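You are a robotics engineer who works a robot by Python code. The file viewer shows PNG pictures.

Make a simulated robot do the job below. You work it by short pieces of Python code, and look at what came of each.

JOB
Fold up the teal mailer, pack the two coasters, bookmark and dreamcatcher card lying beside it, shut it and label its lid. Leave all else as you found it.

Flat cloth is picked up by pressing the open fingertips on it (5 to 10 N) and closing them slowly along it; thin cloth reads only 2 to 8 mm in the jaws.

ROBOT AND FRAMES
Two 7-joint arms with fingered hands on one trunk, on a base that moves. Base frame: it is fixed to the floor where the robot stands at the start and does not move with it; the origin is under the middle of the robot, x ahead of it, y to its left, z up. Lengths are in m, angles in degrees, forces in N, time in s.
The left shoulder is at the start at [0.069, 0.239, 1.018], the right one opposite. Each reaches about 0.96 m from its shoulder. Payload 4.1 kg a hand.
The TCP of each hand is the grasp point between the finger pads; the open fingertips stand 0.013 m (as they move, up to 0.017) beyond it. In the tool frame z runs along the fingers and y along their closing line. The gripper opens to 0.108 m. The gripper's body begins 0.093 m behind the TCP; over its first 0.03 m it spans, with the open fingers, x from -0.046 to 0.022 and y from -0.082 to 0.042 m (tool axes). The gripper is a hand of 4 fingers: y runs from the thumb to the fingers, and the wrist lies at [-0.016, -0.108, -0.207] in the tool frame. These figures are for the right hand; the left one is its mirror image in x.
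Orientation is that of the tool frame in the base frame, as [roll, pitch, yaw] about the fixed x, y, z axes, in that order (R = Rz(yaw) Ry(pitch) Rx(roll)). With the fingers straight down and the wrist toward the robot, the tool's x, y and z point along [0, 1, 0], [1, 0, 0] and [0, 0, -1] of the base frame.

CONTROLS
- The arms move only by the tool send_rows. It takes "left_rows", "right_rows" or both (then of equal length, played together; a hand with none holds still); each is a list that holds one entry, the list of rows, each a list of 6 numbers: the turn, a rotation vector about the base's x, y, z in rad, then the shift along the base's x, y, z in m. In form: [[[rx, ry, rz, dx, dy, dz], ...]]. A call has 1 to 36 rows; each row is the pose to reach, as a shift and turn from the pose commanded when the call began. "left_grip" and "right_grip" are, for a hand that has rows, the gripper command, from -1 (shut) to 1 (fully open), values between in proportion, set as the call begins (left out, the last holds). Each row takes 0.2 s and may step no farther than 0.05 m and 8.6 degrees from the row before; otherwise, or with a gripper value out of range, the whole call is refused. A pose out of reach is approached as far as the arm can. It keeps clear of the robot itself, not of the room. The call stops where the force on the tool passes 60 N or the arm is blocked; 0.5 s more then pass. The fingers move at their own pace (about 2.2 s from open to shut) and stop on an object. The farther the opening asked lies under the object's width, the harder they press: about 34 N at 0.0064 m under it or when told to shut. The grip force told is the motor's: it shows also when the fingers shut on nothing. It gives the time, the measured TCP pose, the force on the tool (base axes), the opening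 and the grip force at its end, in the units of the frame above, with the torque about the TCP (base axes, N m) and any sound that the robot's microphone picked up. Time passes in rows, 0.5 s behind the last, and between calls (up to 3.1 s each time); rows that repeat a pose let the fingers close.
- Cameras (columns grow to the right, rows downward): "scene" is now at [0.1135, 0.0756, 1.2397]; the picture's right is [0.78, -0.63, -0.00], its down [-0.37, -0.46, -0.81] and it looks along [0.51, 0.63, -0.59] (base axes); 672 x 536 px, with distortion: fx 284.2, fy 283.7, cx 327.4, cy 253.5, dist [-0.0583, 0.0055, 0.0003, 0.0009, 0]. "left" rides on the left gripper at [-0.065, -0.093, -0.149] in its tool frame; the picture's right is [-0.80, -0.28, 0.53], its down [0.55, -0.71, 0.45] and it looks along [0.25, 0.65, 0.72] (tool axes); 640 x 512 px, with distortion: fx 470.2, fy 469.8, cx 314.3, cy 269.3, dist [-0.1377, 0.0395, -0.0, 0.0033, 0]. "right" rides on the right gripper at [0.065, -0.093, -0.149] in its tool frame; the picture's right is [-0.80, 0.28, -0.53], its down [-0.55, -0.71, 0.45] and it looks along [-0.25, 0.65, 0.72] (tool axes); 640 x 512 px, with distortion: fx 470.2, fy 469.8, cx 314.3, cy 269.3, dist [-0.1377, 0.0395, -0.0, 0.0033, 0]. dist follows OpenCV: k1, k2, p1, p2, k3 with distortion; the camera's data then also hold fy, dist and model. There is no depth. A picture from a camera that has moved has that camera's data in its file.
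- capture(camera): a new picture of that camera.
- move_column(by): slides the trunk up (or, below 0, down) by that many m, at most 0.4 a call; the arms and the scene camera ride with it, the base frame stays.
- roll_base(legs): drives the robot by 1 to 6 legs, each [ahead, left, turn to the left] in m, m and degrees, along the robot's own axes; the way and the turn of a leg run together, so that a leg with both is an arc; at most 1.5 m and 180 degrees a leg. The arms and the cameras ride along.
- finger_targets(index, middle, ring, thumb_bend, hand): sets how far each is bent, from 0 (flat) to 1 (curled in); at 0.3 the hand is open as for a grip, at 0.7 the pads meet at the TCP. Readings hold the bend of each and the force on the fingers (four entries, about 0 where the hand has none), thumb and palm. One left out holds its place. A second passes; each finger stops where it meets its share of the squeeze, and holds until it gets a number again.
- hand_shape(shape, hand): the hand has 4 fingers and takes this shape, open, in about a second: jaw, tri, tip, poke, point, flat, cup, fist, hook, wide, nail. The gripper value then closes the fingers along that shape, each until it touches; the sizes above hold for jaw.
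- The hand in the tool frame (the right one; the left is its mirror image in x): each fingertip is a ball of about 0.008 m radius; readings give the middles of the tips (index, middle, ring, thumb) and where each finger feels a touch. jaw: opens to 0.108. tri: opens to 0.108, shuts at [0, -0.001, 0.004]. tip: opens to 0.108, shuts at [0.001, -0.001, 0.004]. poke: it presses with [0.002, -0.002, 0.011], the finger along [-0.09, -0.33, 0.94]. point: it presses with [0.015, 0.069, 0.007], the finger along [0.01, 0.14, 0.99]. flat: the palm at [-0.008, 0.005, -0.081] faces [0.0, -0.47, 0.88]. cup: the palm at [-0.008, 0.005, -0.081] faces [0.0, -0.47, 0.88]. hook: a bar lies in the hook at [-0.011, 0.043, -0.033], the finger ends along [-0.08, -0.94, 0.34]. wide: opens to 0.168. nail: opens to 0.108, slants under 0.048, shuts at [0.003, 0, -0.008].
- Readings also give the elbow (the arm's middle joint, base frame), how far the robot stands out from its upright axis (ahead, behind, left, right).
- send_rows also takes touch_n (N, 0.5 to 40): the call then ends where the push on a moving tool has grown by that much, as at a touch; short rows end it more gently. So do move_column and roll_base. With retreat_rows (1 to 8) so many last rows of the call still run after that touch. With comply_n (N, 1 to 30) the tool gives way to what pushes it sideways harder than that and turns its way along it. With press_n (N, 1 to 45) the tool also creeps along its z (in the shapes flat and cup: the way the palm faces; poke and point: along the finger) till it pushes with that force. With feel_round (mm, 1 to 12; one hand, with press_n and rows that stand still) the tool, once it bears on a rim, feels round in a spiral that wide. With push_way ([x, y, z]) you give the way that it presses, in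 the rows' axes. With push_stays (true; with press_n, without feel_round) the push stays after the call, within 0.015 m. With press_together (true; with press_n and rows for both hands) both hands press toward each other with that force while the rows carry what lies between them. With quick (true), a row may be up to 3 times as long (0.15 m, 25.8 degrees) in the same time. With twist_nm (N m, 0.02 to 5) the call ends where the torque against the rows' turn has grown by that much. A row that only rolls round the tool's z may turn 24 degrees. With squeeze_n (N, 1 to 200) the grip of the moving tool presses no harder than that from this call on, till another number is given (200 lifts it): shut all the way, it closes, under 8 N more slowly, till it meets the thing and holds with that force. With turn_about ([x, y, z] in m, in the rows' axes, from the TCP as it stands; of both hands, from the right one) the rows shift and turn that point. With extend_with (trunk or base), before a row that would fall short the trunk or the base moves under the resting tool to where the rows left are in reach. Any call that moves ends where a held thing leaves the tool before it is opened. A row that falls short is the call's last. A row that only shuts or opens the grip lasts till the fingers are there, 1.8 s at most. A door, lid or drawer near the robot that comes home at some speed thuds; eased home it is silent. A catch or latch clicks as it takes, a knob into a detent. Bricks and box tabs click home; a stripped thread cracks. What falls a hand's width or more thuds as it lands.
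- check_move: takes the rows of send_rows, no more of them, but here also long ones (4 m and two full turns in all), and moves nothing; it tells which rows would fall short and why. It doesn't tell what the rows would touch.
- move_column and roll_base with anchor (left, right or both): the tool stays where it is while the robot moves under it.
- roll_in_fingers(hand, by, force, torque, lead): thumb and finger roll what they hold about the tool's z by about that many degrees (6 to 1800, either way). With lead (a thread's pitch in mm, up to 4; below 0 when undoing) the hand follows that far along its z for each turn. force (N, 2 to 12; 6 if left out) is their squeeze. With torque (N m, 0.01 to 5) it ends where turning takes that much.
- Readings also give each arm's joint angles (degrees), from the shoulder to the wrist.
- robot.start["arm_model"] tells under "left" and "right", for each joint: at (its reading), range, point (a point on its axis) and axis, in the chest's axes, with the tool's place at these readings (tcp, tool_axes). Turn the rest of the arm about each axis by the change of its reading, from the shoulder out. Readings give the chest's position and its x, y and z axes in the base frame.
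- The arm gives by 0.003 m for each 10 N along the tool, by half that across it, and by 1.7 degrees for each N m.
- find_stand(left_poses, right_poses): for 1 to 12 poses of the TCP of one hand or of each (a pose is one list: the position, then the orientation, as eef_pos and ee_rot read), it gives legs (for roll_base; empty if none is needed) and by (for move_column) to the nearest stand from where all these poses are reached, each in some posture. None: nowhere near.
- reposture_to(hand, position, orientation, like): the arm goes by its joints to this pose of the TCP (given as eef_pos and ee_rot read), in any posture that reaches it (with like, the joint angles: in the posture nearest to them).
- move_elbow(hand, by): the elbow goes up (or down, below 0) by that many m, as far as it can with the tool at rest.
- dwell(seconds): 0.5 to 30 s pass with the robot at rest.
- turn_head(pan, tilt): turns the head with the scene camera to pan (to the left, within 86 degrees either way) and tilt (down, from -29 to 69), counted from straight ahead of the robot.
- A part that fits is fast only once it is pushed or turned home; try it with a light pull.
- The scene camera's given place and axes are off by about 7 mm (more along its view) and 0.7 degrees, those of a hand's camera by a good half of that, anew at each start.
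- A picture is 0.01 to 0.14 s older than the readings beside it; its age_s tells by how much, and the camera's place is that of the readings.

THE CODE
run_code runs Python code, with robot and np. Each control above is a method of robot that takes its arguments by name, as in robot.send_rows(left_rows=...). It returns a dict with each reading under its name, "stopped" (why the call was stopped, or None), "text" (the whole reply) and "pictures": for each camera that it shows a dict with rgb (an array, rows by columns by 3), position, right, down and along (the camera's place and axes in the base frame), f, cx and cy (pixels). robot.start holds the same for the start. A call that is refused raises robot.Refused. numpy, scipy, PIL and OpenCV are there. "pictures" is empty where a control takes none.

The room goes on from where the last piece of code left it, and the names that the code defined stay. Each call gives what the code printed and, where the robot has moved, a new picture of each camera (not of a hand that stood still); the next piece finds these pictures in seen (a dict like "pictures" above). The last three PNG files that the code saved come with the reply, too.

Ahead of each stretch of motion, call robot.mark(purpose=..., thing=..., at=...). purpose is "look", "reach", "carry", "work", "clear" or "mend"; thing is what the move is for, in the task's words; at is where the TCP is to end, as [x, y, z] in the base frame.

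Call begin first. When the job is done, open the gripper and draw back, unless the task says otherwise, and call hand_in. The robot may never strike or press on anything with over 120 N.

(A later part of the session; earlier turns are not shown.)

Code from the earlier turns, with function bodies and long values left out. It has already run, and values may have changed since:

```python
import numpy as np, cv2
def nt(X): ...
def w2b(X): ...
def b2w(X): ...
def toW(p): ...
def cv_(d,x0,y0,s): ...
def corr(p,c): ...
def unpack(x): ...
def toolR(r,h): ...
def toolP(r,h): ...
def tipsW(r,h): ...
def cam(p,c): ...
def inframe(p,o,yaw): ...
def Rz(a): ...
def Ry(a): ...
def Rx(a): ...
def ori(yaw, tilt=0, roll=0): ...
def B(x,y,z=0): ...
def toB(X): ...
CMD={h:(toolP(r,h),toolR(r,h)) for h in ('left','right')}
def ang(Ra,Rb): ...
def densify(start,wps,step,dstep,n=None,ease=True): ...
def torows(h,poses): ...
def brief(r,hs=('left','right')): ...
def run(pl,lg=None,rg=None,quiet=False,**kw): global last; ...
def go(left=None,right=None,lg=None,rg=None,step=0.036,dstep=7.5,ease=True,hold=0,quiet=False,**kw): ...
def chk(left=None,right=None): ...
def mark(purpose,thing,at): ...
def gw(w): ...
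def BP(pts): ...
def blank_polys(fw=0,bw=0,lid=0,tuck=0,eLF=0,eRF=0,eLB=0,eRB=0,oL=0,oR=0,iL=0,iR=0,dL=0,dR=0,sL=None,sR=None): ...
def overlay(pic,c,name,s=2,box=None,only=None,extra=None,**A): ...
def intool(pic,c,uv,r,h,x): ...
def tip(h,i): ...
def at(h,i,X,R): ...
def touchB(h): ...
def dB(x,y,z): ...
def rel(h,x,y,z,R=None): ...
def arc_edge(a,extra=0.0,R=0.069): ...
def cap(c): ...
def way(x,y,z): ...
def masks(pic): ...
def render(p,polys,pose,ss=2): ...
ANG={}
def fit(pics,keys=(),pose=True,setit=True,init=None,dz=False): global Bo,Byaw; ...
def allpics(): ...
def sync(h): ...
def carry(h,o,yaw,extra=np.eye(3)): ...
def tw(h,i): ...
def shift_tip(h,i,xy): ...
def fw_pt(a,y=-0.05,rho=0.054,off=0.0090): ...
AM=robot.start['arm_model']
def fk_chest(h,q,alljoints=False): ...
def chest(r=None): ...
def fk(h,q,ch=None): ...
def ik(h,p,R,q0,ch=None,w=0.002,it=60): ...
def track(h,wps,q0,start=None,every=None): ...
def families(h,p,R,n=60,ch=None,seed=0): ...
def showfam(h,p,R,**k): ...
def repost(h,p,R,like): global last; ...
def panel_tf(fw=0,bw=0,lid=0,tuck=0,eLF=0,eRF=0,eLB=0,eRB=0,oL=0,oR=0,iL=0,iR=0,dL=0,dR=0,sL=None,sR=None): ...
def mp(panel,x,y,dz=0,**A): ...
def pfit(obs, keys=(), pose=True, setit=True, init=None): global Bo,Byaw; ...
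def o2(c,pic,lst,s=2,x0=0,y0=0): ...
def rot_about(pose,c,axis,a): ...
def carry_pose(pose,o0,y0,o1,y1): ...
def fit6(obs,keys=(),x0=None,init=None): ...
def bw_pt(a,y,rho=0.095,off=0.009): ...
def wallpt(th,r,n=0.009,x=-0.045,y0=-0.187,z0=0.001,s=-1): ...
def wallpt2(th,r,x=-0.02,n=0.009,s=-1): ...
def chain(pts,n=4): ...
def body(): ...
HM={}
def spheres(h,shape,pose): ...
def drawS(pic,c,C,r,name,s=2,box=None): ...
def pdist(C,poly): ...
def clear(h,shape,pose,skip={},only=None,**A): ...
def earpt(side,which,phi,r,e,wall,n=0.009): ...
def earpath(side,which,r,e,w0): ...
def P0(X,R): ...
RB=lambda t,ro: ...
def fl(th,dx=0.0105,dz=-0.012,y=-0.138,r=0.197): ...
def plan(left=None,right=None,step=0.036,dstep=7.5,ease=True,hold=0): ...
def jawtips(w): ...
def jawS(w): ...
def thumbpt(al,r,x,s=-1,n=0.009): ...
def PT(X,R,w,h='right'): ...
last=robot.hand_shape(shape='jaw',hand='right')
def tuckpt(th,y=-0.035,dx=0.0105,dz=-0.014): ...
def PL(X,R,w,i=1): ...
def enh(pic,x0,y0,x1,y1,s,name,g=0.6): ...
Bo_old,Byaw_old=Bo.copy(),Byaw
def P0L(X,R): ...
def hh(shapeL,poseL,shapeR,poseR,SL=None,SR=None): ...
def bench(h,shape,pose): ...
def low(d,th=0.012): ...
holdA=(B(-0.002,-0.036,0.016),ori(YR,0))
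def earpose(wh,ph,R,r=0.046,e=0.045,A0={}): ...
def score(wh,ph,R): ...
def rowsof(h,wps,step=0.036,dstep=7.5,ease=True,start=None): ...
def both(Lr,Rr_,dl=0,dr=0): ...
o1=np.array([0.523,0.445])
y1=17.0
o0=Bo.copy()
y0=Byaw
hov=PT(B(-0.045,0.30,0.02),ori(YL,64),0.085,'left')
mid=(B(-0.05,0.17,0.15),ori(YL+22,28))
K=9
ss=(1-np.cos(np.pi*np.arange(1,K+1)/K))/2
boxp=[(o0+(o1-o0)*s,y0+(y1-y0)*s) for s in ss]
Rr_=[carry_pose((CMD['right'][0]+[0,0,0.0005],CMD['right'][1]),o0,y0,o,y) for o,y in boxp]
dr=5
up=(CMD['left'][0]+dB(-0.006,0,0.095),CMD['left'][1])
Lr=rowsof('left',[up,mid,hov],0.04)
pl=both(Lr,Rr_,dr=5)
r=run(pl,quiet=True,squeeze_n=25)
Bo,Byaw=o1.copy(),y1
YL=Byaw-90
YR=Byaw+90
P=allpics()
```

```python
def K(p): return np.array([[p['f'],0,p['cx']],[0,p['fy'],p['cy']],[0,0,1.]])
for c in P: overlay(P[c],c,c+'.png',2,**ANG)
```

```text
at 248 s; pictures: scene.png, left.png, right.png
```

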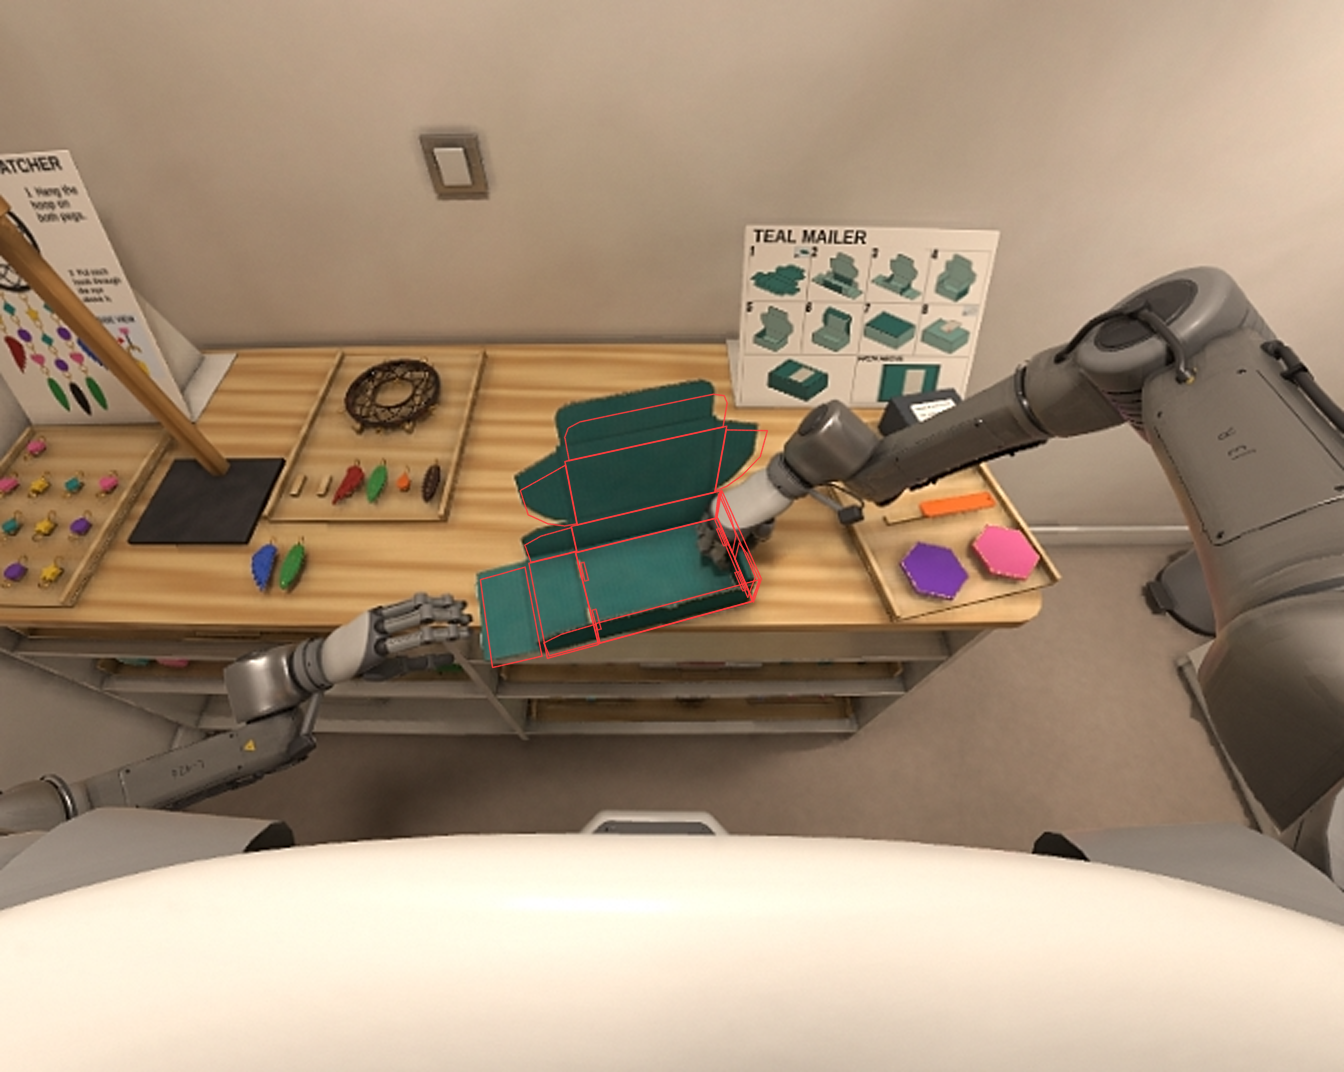

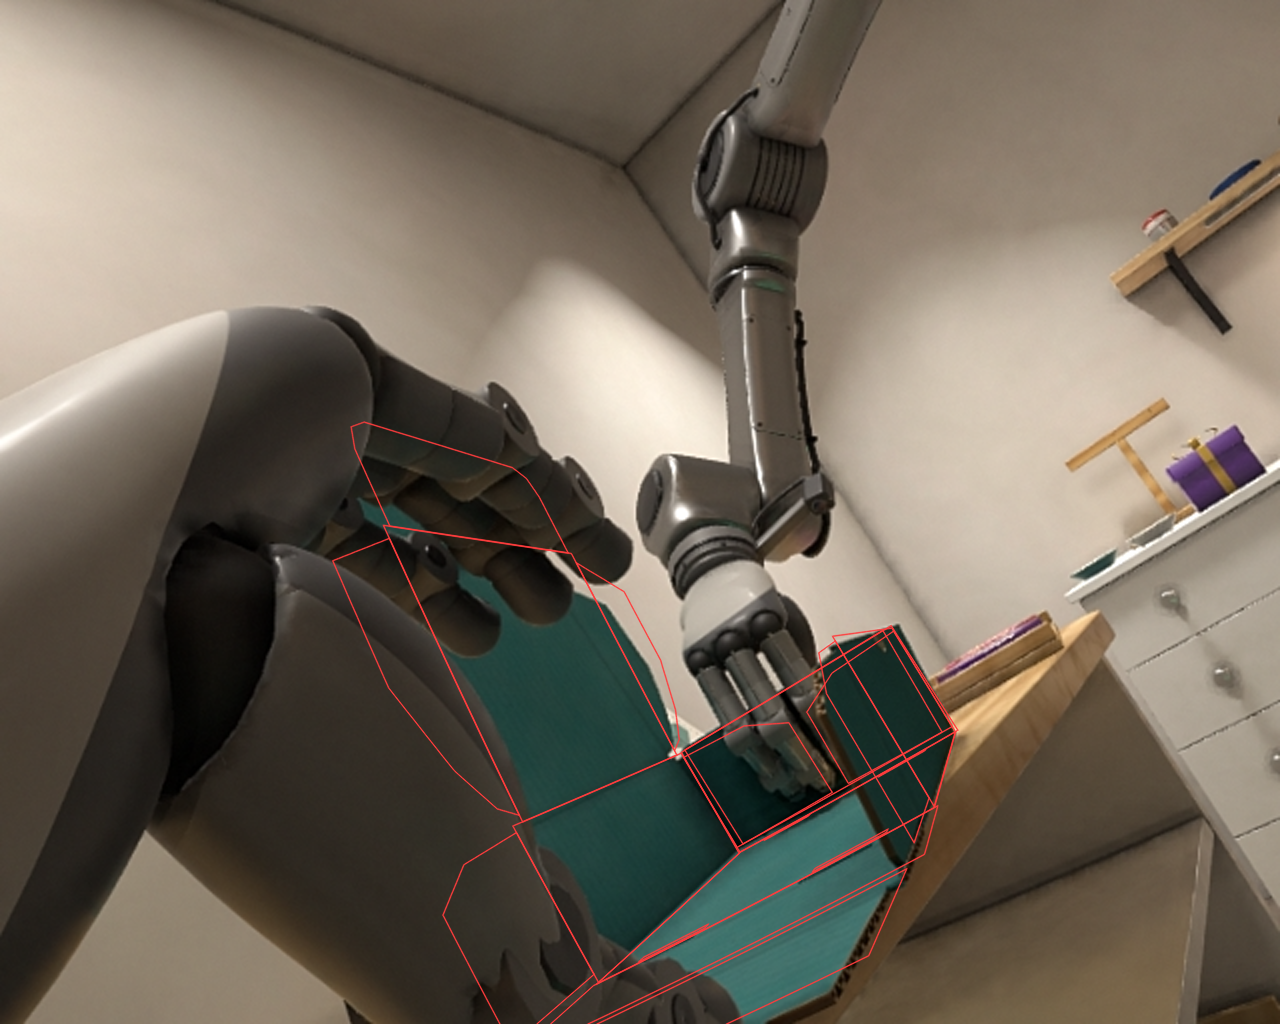

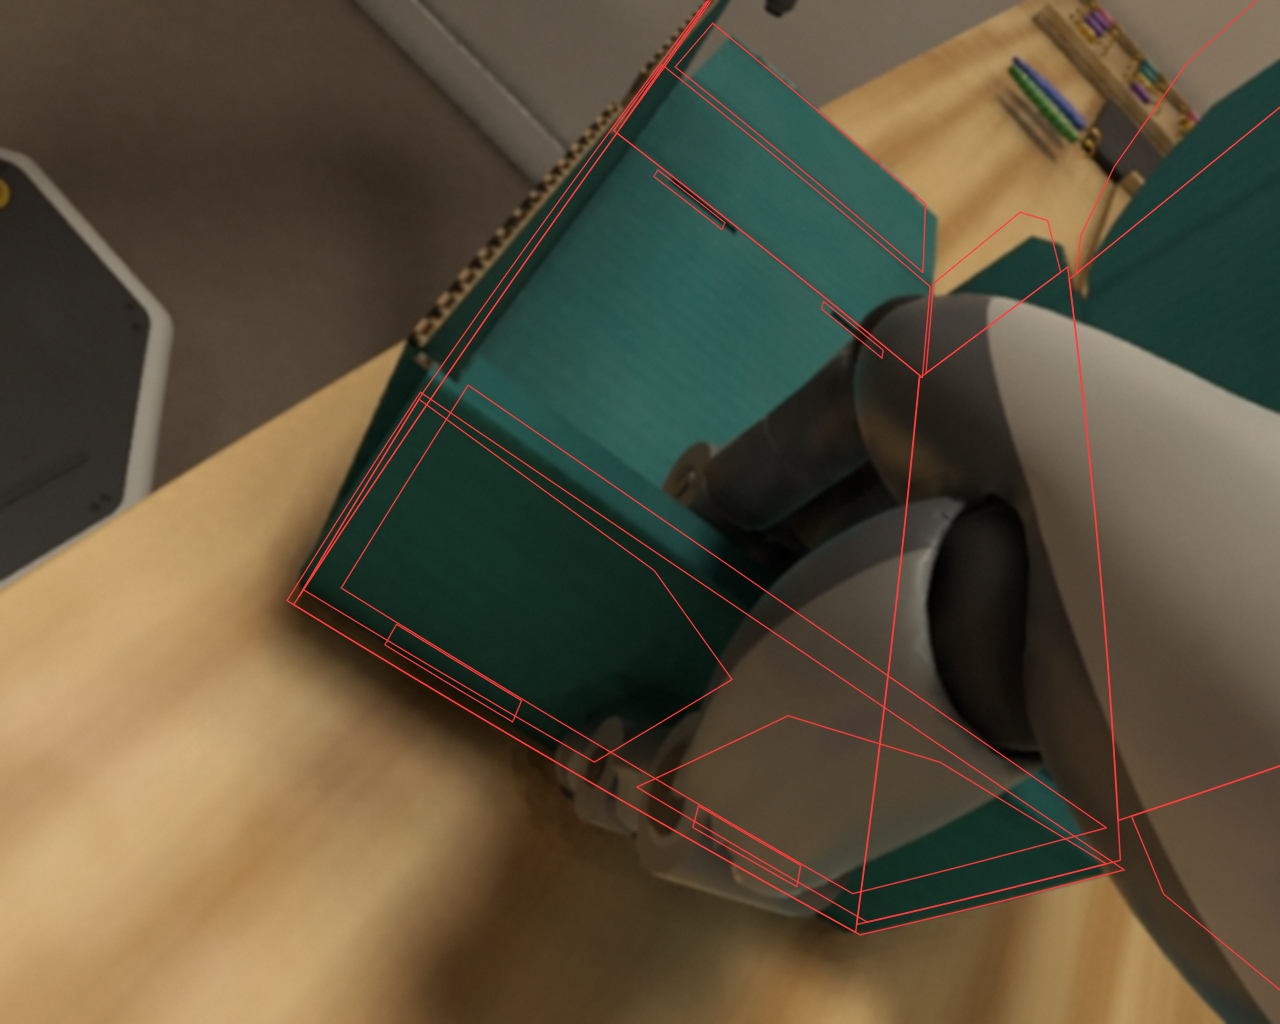

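```python
ANG.update(fw=87,bw=87,lid=-1)
Bo=Bo+dB(0.002,0,0)[:2]
R_=ori(YR,0)
wps=[(B(-0.007,-0.1095,0.06),R_),(B(-0.006,-0.103,0.094),R_),(B(-0.004,-0.05,0.096),R_),(B(-0.003,-0.036,0.075),R_),(B(-0.003,-0.034,0.021),R_)]
p0=(CMD['right'][0]+[0,0,-0.001],CMD['right'][1])
rows=[p0]+rowsof('right',wps,0.03,start=p0)
HM['j']=jawS(0.08)
for a in rows: print(toB(a[0]).round(3),low(clear('right','j',a),0.012))
mark('reach','base of the teal mailer (hold it down)',B(-0.003,-0.034,0.016))
r=run({'right':rows},rg=gw(0.08))
```

```text
[-0.008 -0.11   0.019] {'base': (0.0024, 0)}
[-0.007 -0.11   0.034] {}
[-0.007 -0.109  0.064] {}
[-0.006 -0.103  0.094] {}
[-0.005 -0.077  0.096] {}
[-0.004 -0.046  0.095] {}
[-0.003 -0.035  0.066] {}
[-0.003 -0.034  0.037] {'iR': (0.0117, 39)}
[-0.003 -0.034  0.021] {'base': (0.0036, 0), 'iR': (0.0118, 39)}
t 250.3 stopped: None
right B [-0.0047 -0.0326  0.0221] F_B [0.6 0.6 0.8] w 0.0789 gf 0.0 ff [0.0, 0.0, 0.1, 0.0, 0.0, 0.0] err [-2.   0.8  1.1] 0.2
   tipsB [[-0.0132, 0.0147, 0.0169], [0.0041, 0.015, 0.0178], [0.0234, 0.0149, 0.0219], [-0.0005, -0.0794, 0.0192]] q [77.4, 31.4, -128.8, 81.5, -1.6, 22.0, 58.8]
  * right joints allow a turn about the tool's z of [190.0, -270.0]
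  * stops so far 2, the hardest at 64 N
at 250 s; pictures: scene, right
```

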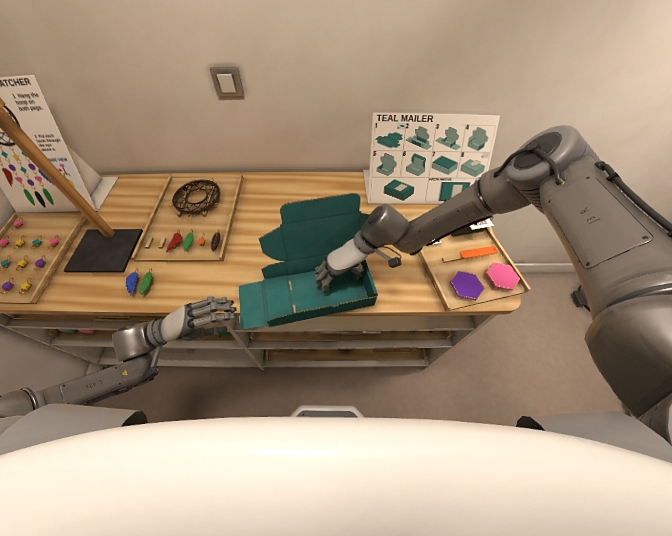

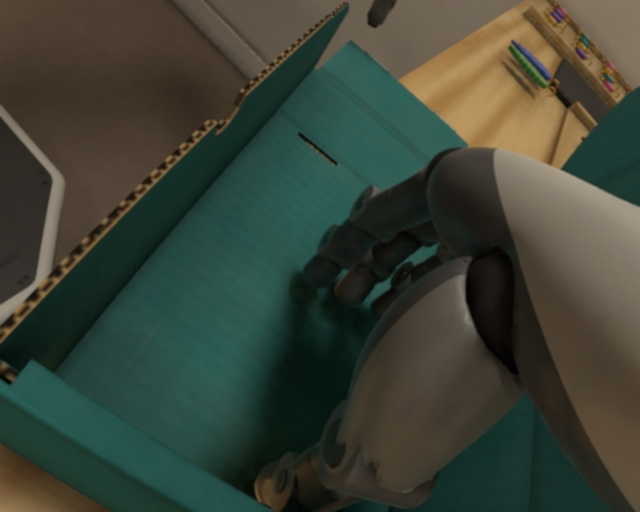

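```python
mark('work','base of the teal mailer (hold it down)',B(-0.003,-0.034,0.014))
r=go(right=[(B(-0.003,-0.034,0.016),ori(YR,1))],step=0.004,hold=3,press_n=18,push_stays=True,push_way=[0,0,-1],squeeze_n=200)
print(touchB('right'))
P=allpics()
for c in ('left','right'): overlay(P[c],c,c+'.png',2,**ANG)
overlay(P['scene'],'scene','scene.png',5,box=(210,170,410,350),**ANG)
```

```text
t 251.8 stopped: None
right B [-0.0042 -0.0313  0.0155] F_B [-3.4  0.2 19. ] w 0.0785 gf 0.1 ff [0.1, 10.8, 0.1, 0.0, 9.0, 0.0] err [-0.5 -0.1  6.4] 0.0
   tipsB [[-0.0118, 0.0171, 0.0121], [0.0048, 0.0164, 0.0119], [0.0239, 0.0162, 0.016], [0.0006, -0.0803, 0.0129]] q [75.7, 31.0, -127.9, 79.7, -1.5, 22.8, 57.5]
  * left_mean force [-0.01, 0.19, 0.13]
  * right_mean force [-2.71, -1.47, 21.29]
  * right_still pressing with 18
  * right_touch [None, [-0.0119, 0.0467, 0.0113], None, [-0.0018, -0.0539, 0.0115]]
  * right joints allow a turn about the tool's z of [190.0, -270.0]
  * stops so far 2, the hardest at 64 N
[None, [0.0078, 0.0155, 0.0048], None, [-0.0024, -0.0851, 0.0034]]
at 252 s; pictures: scene, right, left.png, right.png, scene.png
```

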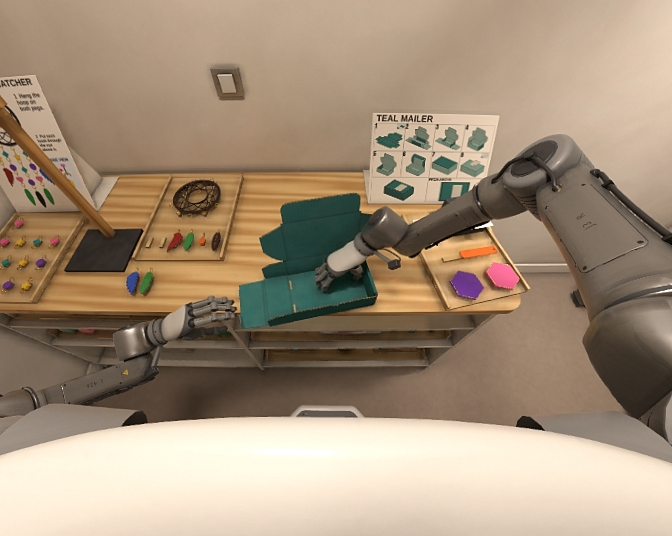

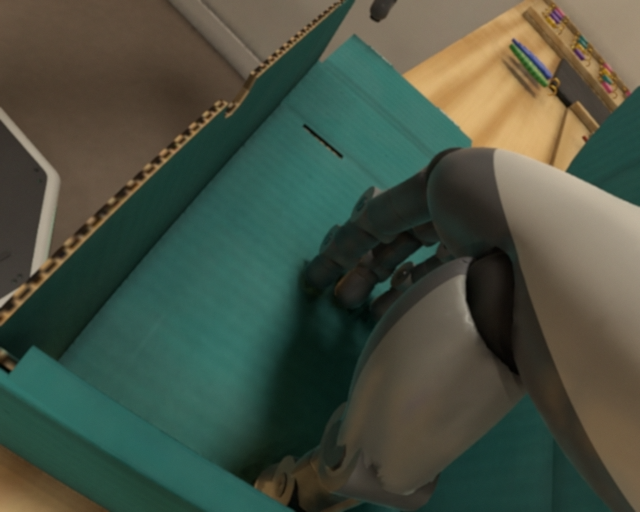

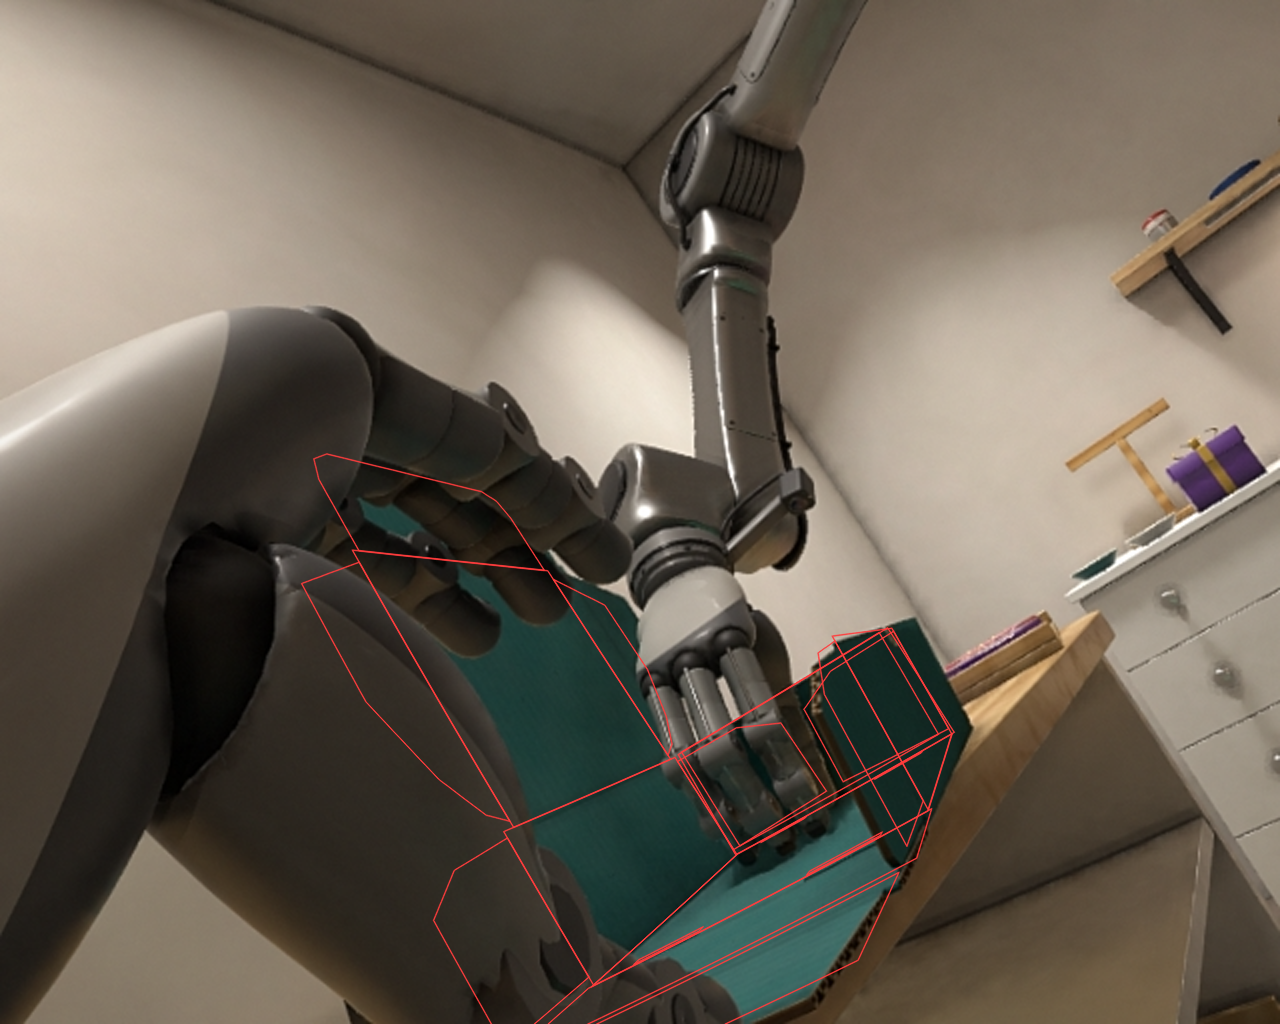

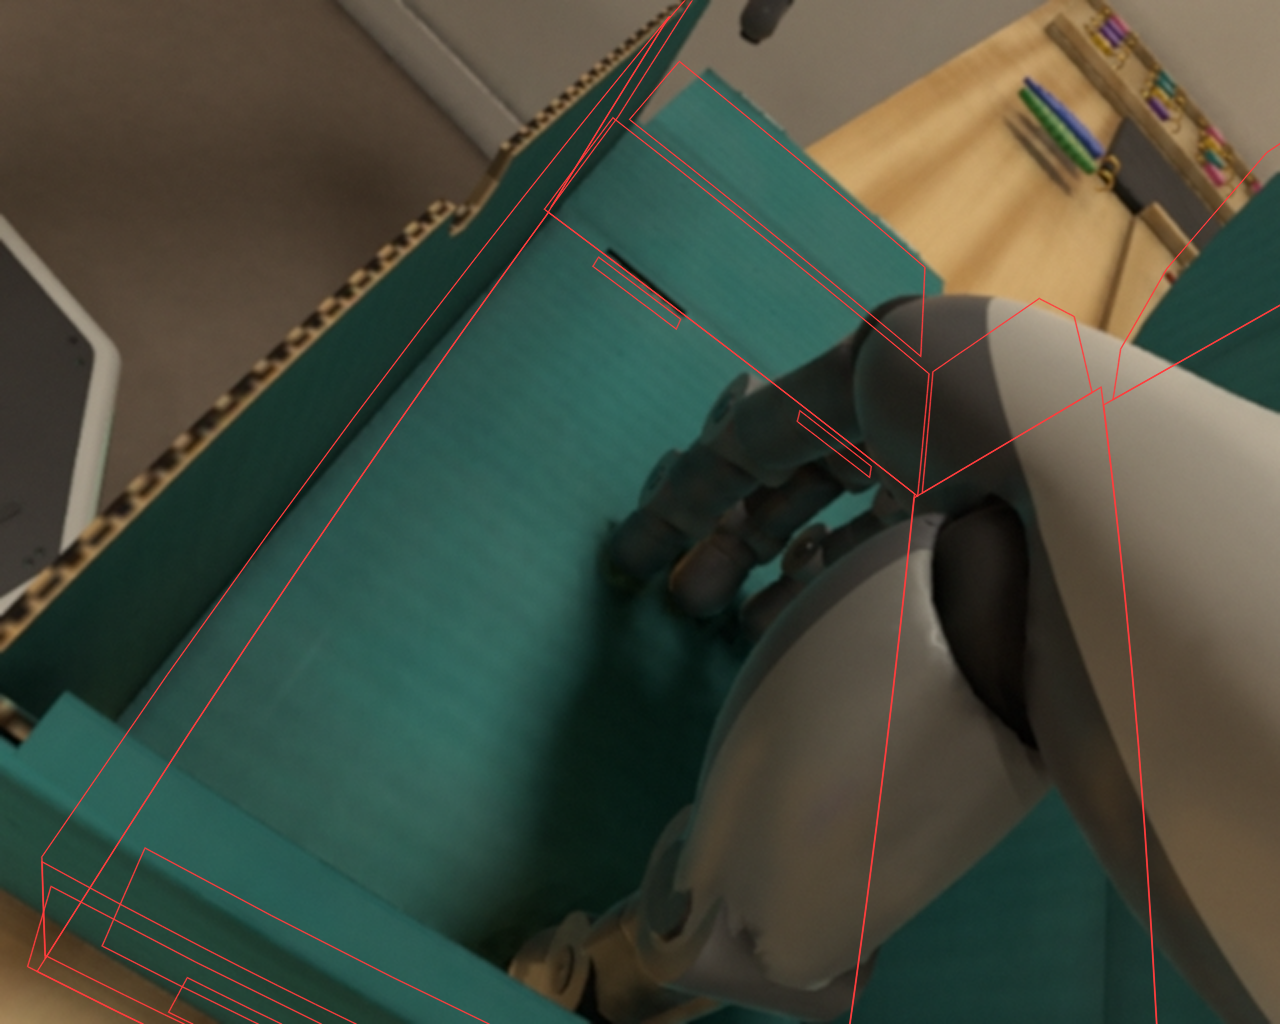

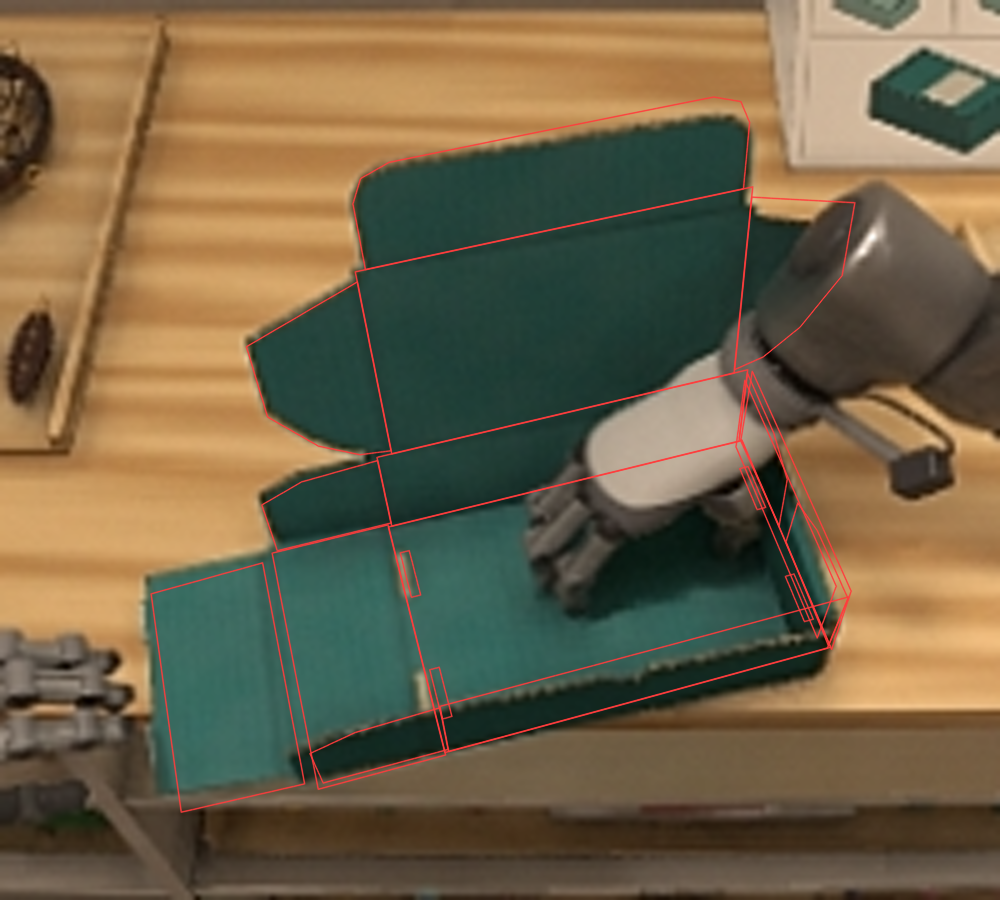

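```python
obs=o2('right',P['right'],[('iL',(-.0685,.2565),(709,68)),('iL',(.0685,.2565),(943,281)),('base',(-.055,.107),(608,251)),('base',(-.024,.107),(686,315)),('base',((-.0735,-.1,.001),(-.0735,.1,.001)),(125,720)),('base',((-.0735,-.1,.001),(-.0735,.1,.001)),(480,310)),('fw',((-.1435,-.1),(-.1435,.1)),(10,630)),('fw',((-.1435,-.1),(-.1435,.1)),(600,70)),('sR',(-.071,-.19,-.001),(66,692))])
obs+=o2('scene',P['scene'],[('iL',(.0685,.2565),(146,578)),('iL',(-.0685,.2565),(160,792)),('base',(-.0745,-.113),(822,674)),('dL',(.263,.1625),(247,343)),('lid',(.29,-.1025),(750,205)),('lid',(.29,.1025),(358,272)),('eBL',(.126,.18),(262,497))],5,210,170)
obs+=o2('left',P['left'],[('base',(-.0745,-.113,-.001),(972,728)),('fw',(-.1435,-.111),(915,618)),('iL',(-.0685,.2565),(822,1000))])
pfit(obs,('fw','bw','lid','dL','oR'))
YL=Byaw-90;YR=Byaw+90
overlay(P['right'],'right','right.png',2,**ANG)
overlay(P['scene'],'scene','scene.png',5,box=(210,170,410,350),**ANG)
brief(last,('right',))
for pt in [(-0.045,0.242),(-0.056,0.17),(-0.03,0.22)]: print(pt,B(*pt))
```

```text
pfit [ 0.518   0.4494 13.3683] {'fw': (84.9, 0.6), 'bw': (87.9, 2.3), 'lid': (-2.4, 3.5), 'dL': (10.0, 2.6), 'oR': (88.1, 1.0)} res [-1.7 -0.1  0.7 -0.4  0.2  0.3  0.2  0.2  0.3  0.3  0.  -0.   0.  -1.9 -0.2 -0.4  0.2 -1.1 -0.3 -0.4  0.1 -0.2 -0.4  1.6  0.3  0.2 -1.1  0.3  0.4  0.2  0.4
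 -2.2 -0.7 -2.   0.8 -0.7  0.6  0.8  0.2  0.5 -1.2 -0.4 -0.3 -2.4 -0.9  0.4 -1.1 -1.7  2.9]
t 251.8 stopped: None
right B [ 0.0036 -0.0369  0.0155] F_B [-3.4  0.  19. ] w 0.0785 gf 0.1 ff [0.1, 10.8, 0.1, 0.0, 9.0, 0.0] err [-0.5 -0.1  6.4] 0.0
   tipsB [[-0.0071, 0.011, 0.0121], [0.0095, 0.0113, 0.0119], [0.0286, 0.0124, 0.016], [0.0115, -0.0854, 0.0129]] q [75.7, 31.0, -127.9, 79.7, -1.5, 22.8, 57.5]
  * left_mean force [-0.01, 0.19, 0.13]
  * right_mean force [-2.71, -1.47, 21.29]
  * right_still pressing with 18
  * right_touch [None, [-0.0119, 0.0467, 0.0113], None, [-0.0018, -0.0539, 0.0115]]
  * right joints allow a turn about the tool's z of [190.0, -270.0]
  * stops so far 2, the hardest at 64 N
(-0.045, 0.242) [0.4183 0.6745 0.8002]
(-0.056, 0.17) [0.4242 0.6019 0.8002]
(-0.03, 0.22) [0.438  0.6565 0.8002]
at 252 s; pictures: right.png, scene.png
```

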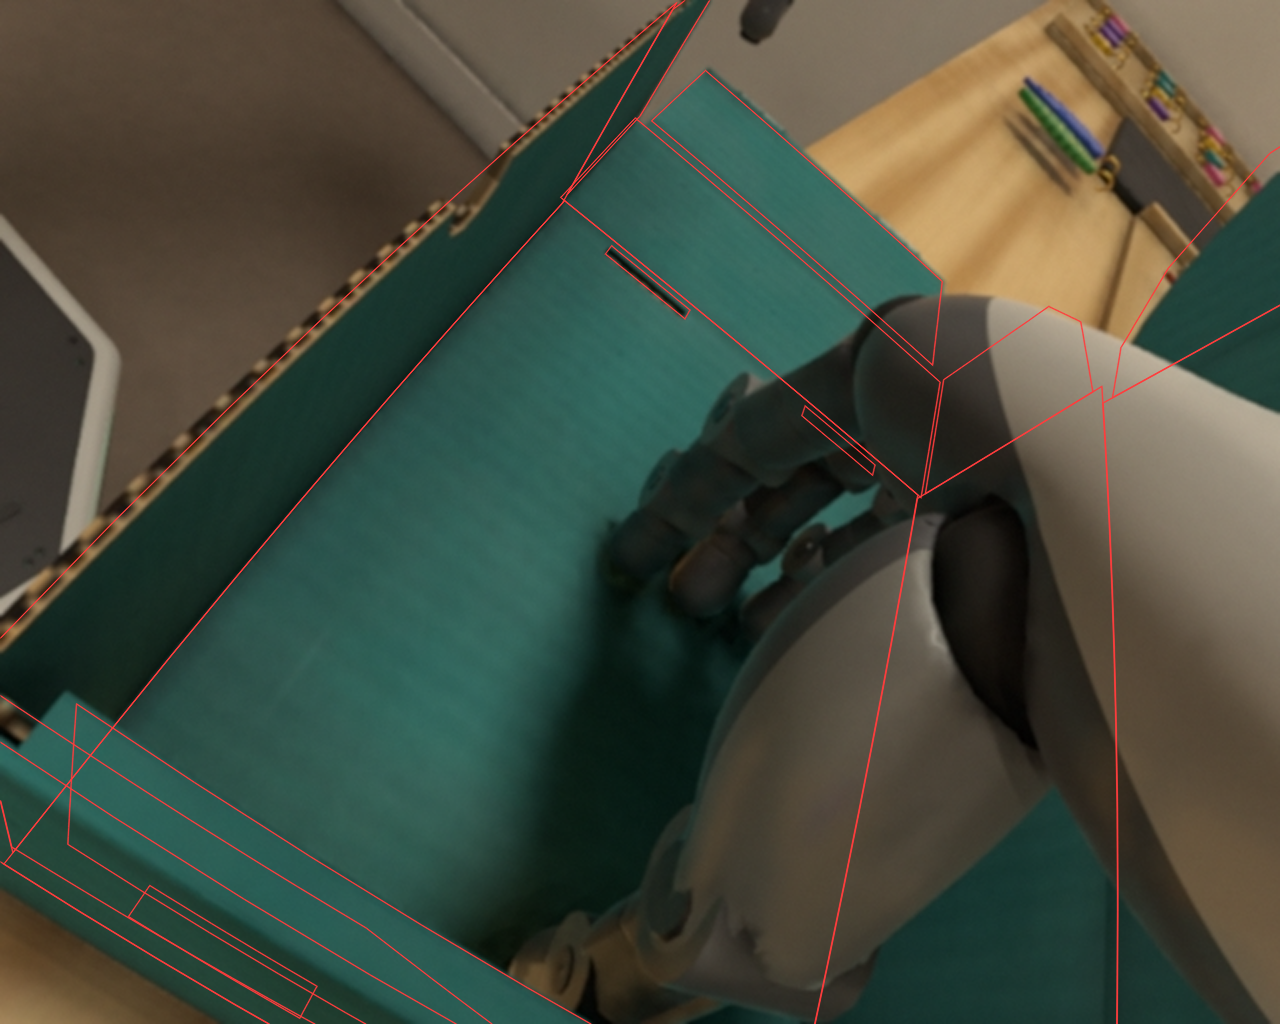

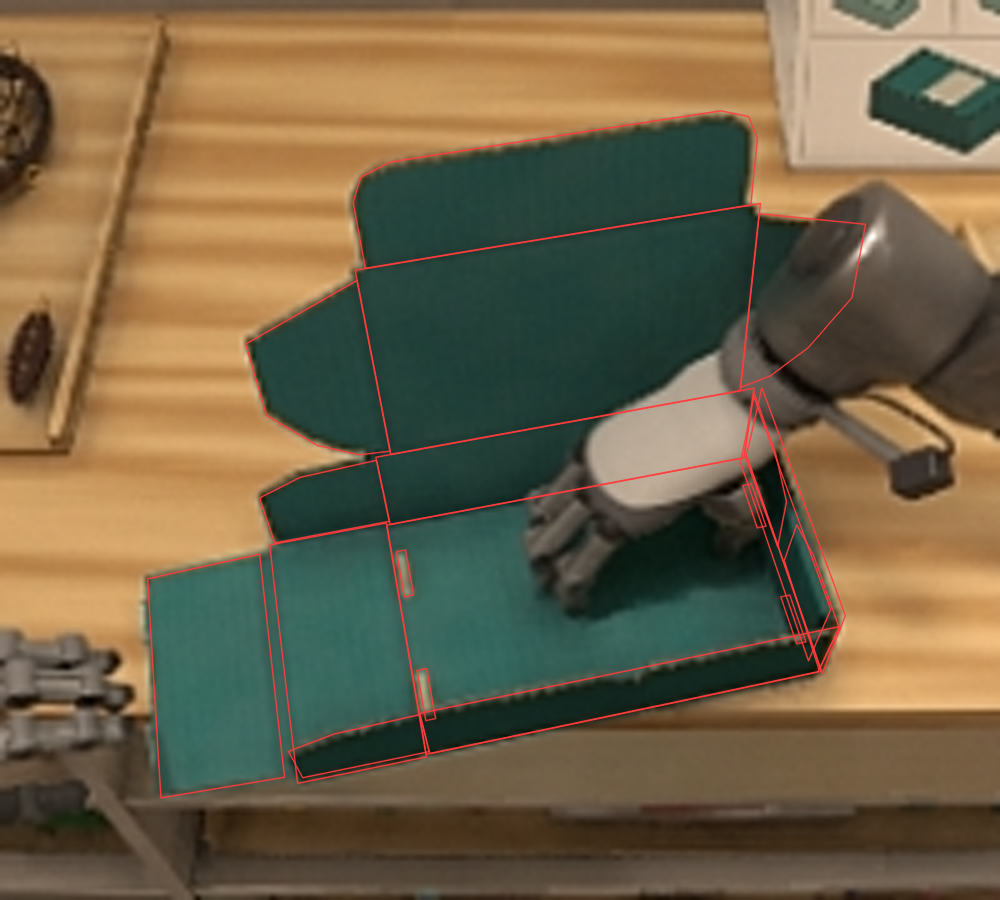

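```python
HM['j']=jawS(0.085)
def pf(th,r,x,tl): return PT(wallpt2(th,r,x=x,s=1),ori(YL,tl),0.085,'left')
wps=[PT(B(-0.05,0.282,-0.02),ori(YL,68),0.085,'left'),PT(B(-0.05,0.25,-0.022),ori(YL,68),0.085,'left'),pf(0,0.053,-0.048,68)+(0.02,),pf(25,0.051,-0.043,66)+(0.015,),pf(50,0.049,-0.035,63)+(0.015,)]
for w_ in wps: print(toB(w_[0]).round(3),bench('left','j',w_),low(clear('left','j',w_[:2]),0.01))
mark('work','left inner wall of the teal mailer (crease it)',wps[-1][0])
r=go(left=wps,step=0.03)
print(touchB('left'))
P=allpics()
overlay(P['right'],'right','right.png',2,**{**ANG,'iL':50,'sL':35})
```

```text
[-0.055  0.268  0.028] (0.033, 36) {}
[-0.055  0.236  0.026] (0.026, 36) {'iL': (0.0089, 38)}
[-0.053  0.229  0.04 ] (0.022, 36) {'iL': (-0.0065, 38)}
[-0.048  0.224  0.064] (0.022, 36) {'iL': (0.0059, 36)}
[-0.04   0.209  0.083] (0.031, 36) {}
t 253.9 stopped: None
left B [-0.0415  0.2119  0.0811] F_B [-1.7  2.6 -2. ] w 0.0876 gf 0.1 ff [0.0, 0.0, 0.1, 0.0, 2.4, 0.0] err [-1.8  2.6 -2.1] 1.3
   tipsB [[-0.0492, 0.1847, 0.1226], [-0.0323, 0.1848, 0.1231], [-0.0132, 0.1883, 0.1243], [-0.037, 0.2354, 0.0326]] q [8.2, 53.2, -60.0, 82.7, 0.8, 63.6, 31.3]
  * left_touch [None, None, None, [0.0061, -0.046, 0.0039]]
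  * right_still pressing with 18
  * right_touch [None, [-0.0097, 0.0485, 0.0137], None, [-0.0021, -0.0542, 0.0109]]
  * left joints allow a turn about the tool's z of [360.0, -220.0]
  * stops so far 2, the hardest at 64 N
[None, None, None, [-0.0357, 0.2302, 0.0387]]
at 254 s; pictures: scene, right, left, right.png
```

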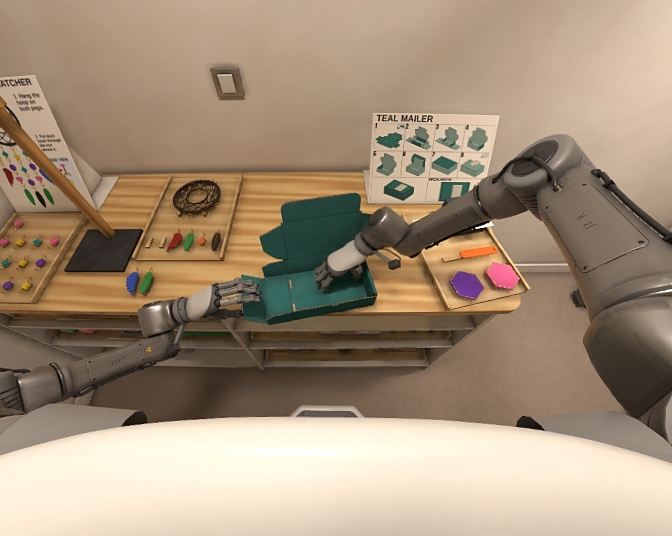

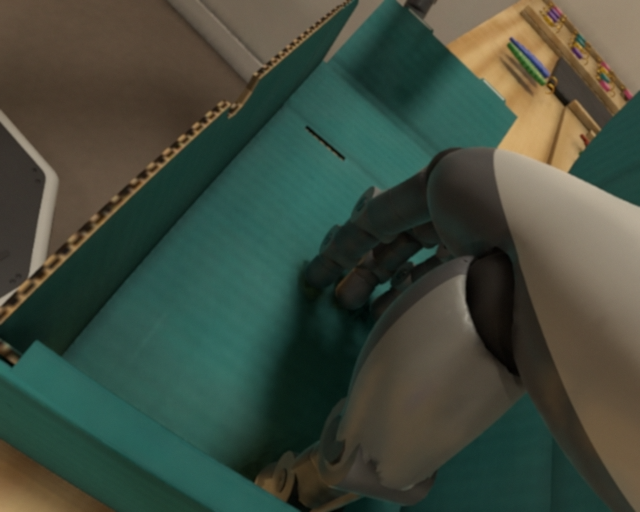

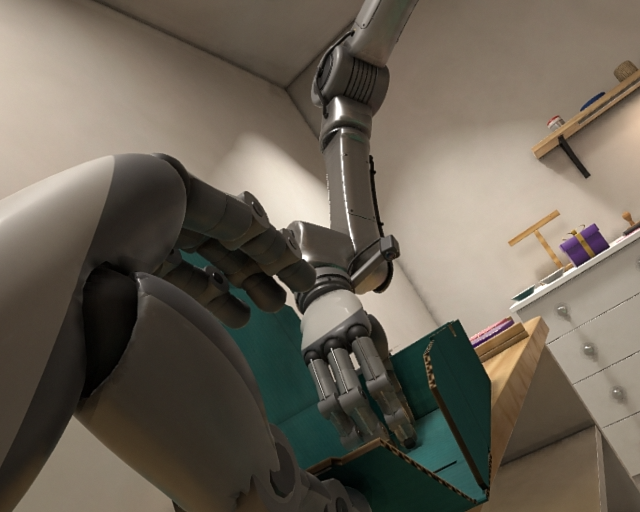

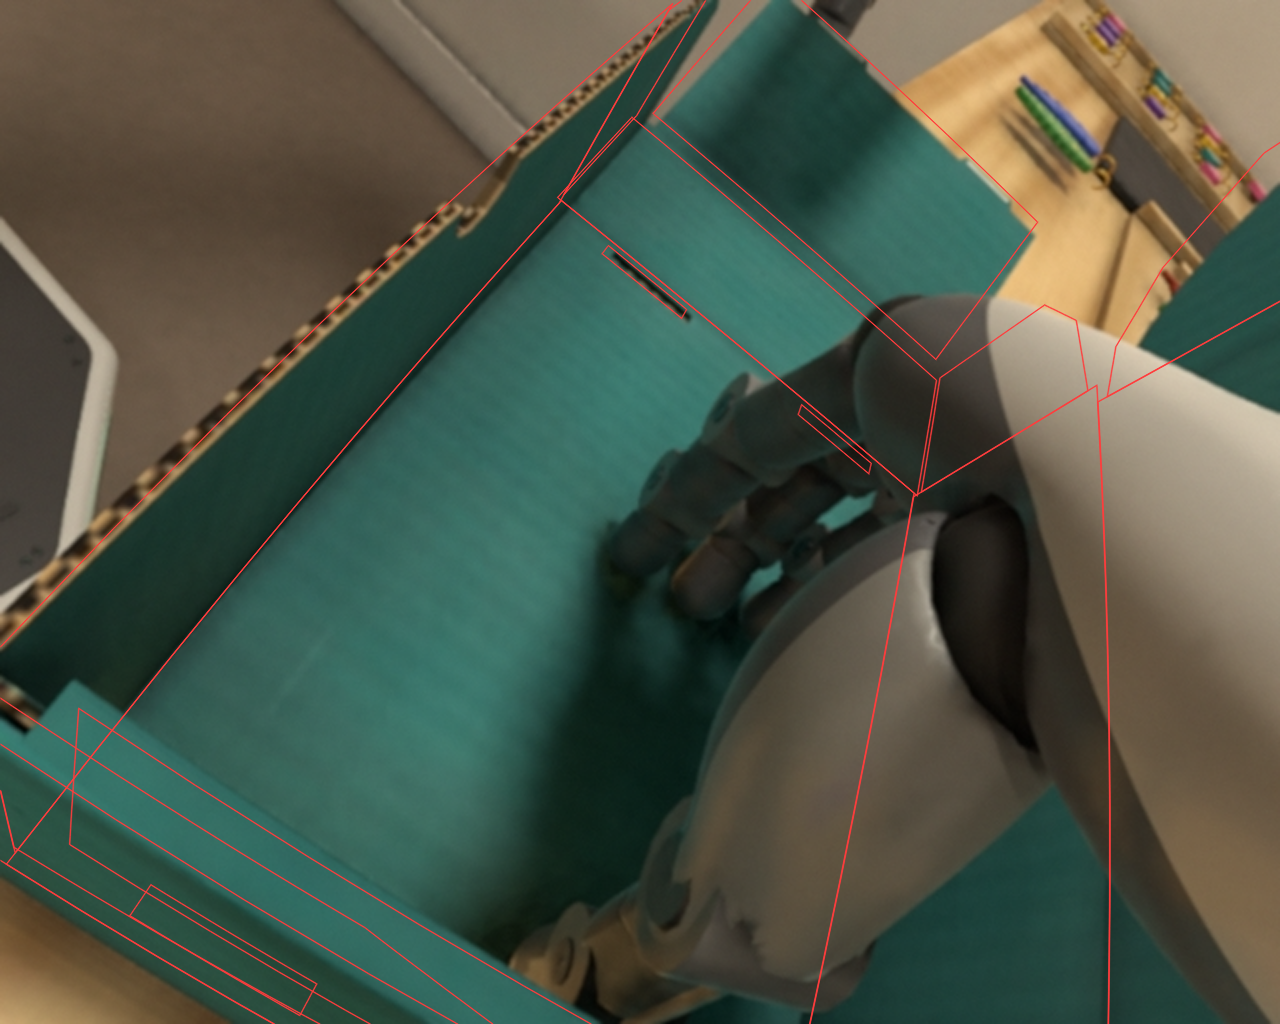

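```python
wps=[pf(75,0.048,-0.03,59)+(0.018,),pf(100,0.047,-0.028,53)+(0.018,),pf(120,0.047,-0.028,47)+(0.015,),pf(136,0.047,-0.028,43)+(0.012,)]
r=go(left=wps,step=0.03)
print(touchB('left'))
if not r['stopped']:
    a=PT(B(-0.035,0.185,0.095),ori(YL,36),0.085,'left')
    b=P0L(B(-0.10,0.16,0.135),ori(YL,-15))
    mark('reach','left front ear of the teal mailer',b[0])
    r=go(left=[a+(0.025,),b],step=0.035)
P=allpics()
```

```text
t 256.3 stopped: None
left B [-0.0336  0.1245  0.0823] F_B [-1.4  1.   0.9] w 0.0843 gf 0.0 ff [0.0, 0.1, 0.1, 0.0, 2.2, 0.0] err [-0.8  2.2 -2. ] 1.2
   tipsB [[-0.0413, 0.0848, 0.1121], [-0.0244, 0.0847, 0.1126], [-0.0053, 0.0876, 0.1149], [-0.0272, 0.1595, 0.0471]] q [17.3, 55.0, -66.4, 98.3, -8.5, 29.8, 42.9]
  * left_touch [None, None, None, [0.0043, -0.0519, 0.0109]]
  * right_still pressing with 18
  * right_touch [[0.0135, 0.0465, 0.014], None, None, [-0.002, -0.0517, 0.0105]]
  * left joints allow a turn about the tool's z of [230.0, -170.0]
  * stops so far 2, the hardest at 64 N
[None, None, None, [-0.0297, 0.1559, 0.0395]]
t 258.8 stopped: None
left B [-0.0836  0.229   0.1505] F_B [-0.1  0.2  0.8] w 0.0848 gf 0.1 ff [0.1, 0.0, 0.0, 0.0, 0.0, 0.0] err [ 0.9  2.4 -1.4] 1.4
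   tipsB [[-0.0909, 0.1827, 0.1326], [-0.074, 0.1823, 0.1328], [-0.0549, 0.182, 0.1366], [-0.0778, 0.2792, 0.1617]] q [94.5, 61.5, -146.5, 137.3, 8.8, -23.7, 62.1]
  * right_still pressing with 18
  * right_touch [[0.0124, 0.0478, 0.0125], None, None, [-0.0019, -0.053, 0.0121]]
  * left joints allow a turn about the tool's z of [10.0, -30.0]
  * stops so far 2, the hardest at 64 N
at 259 s; pictures: scene, right, left
```

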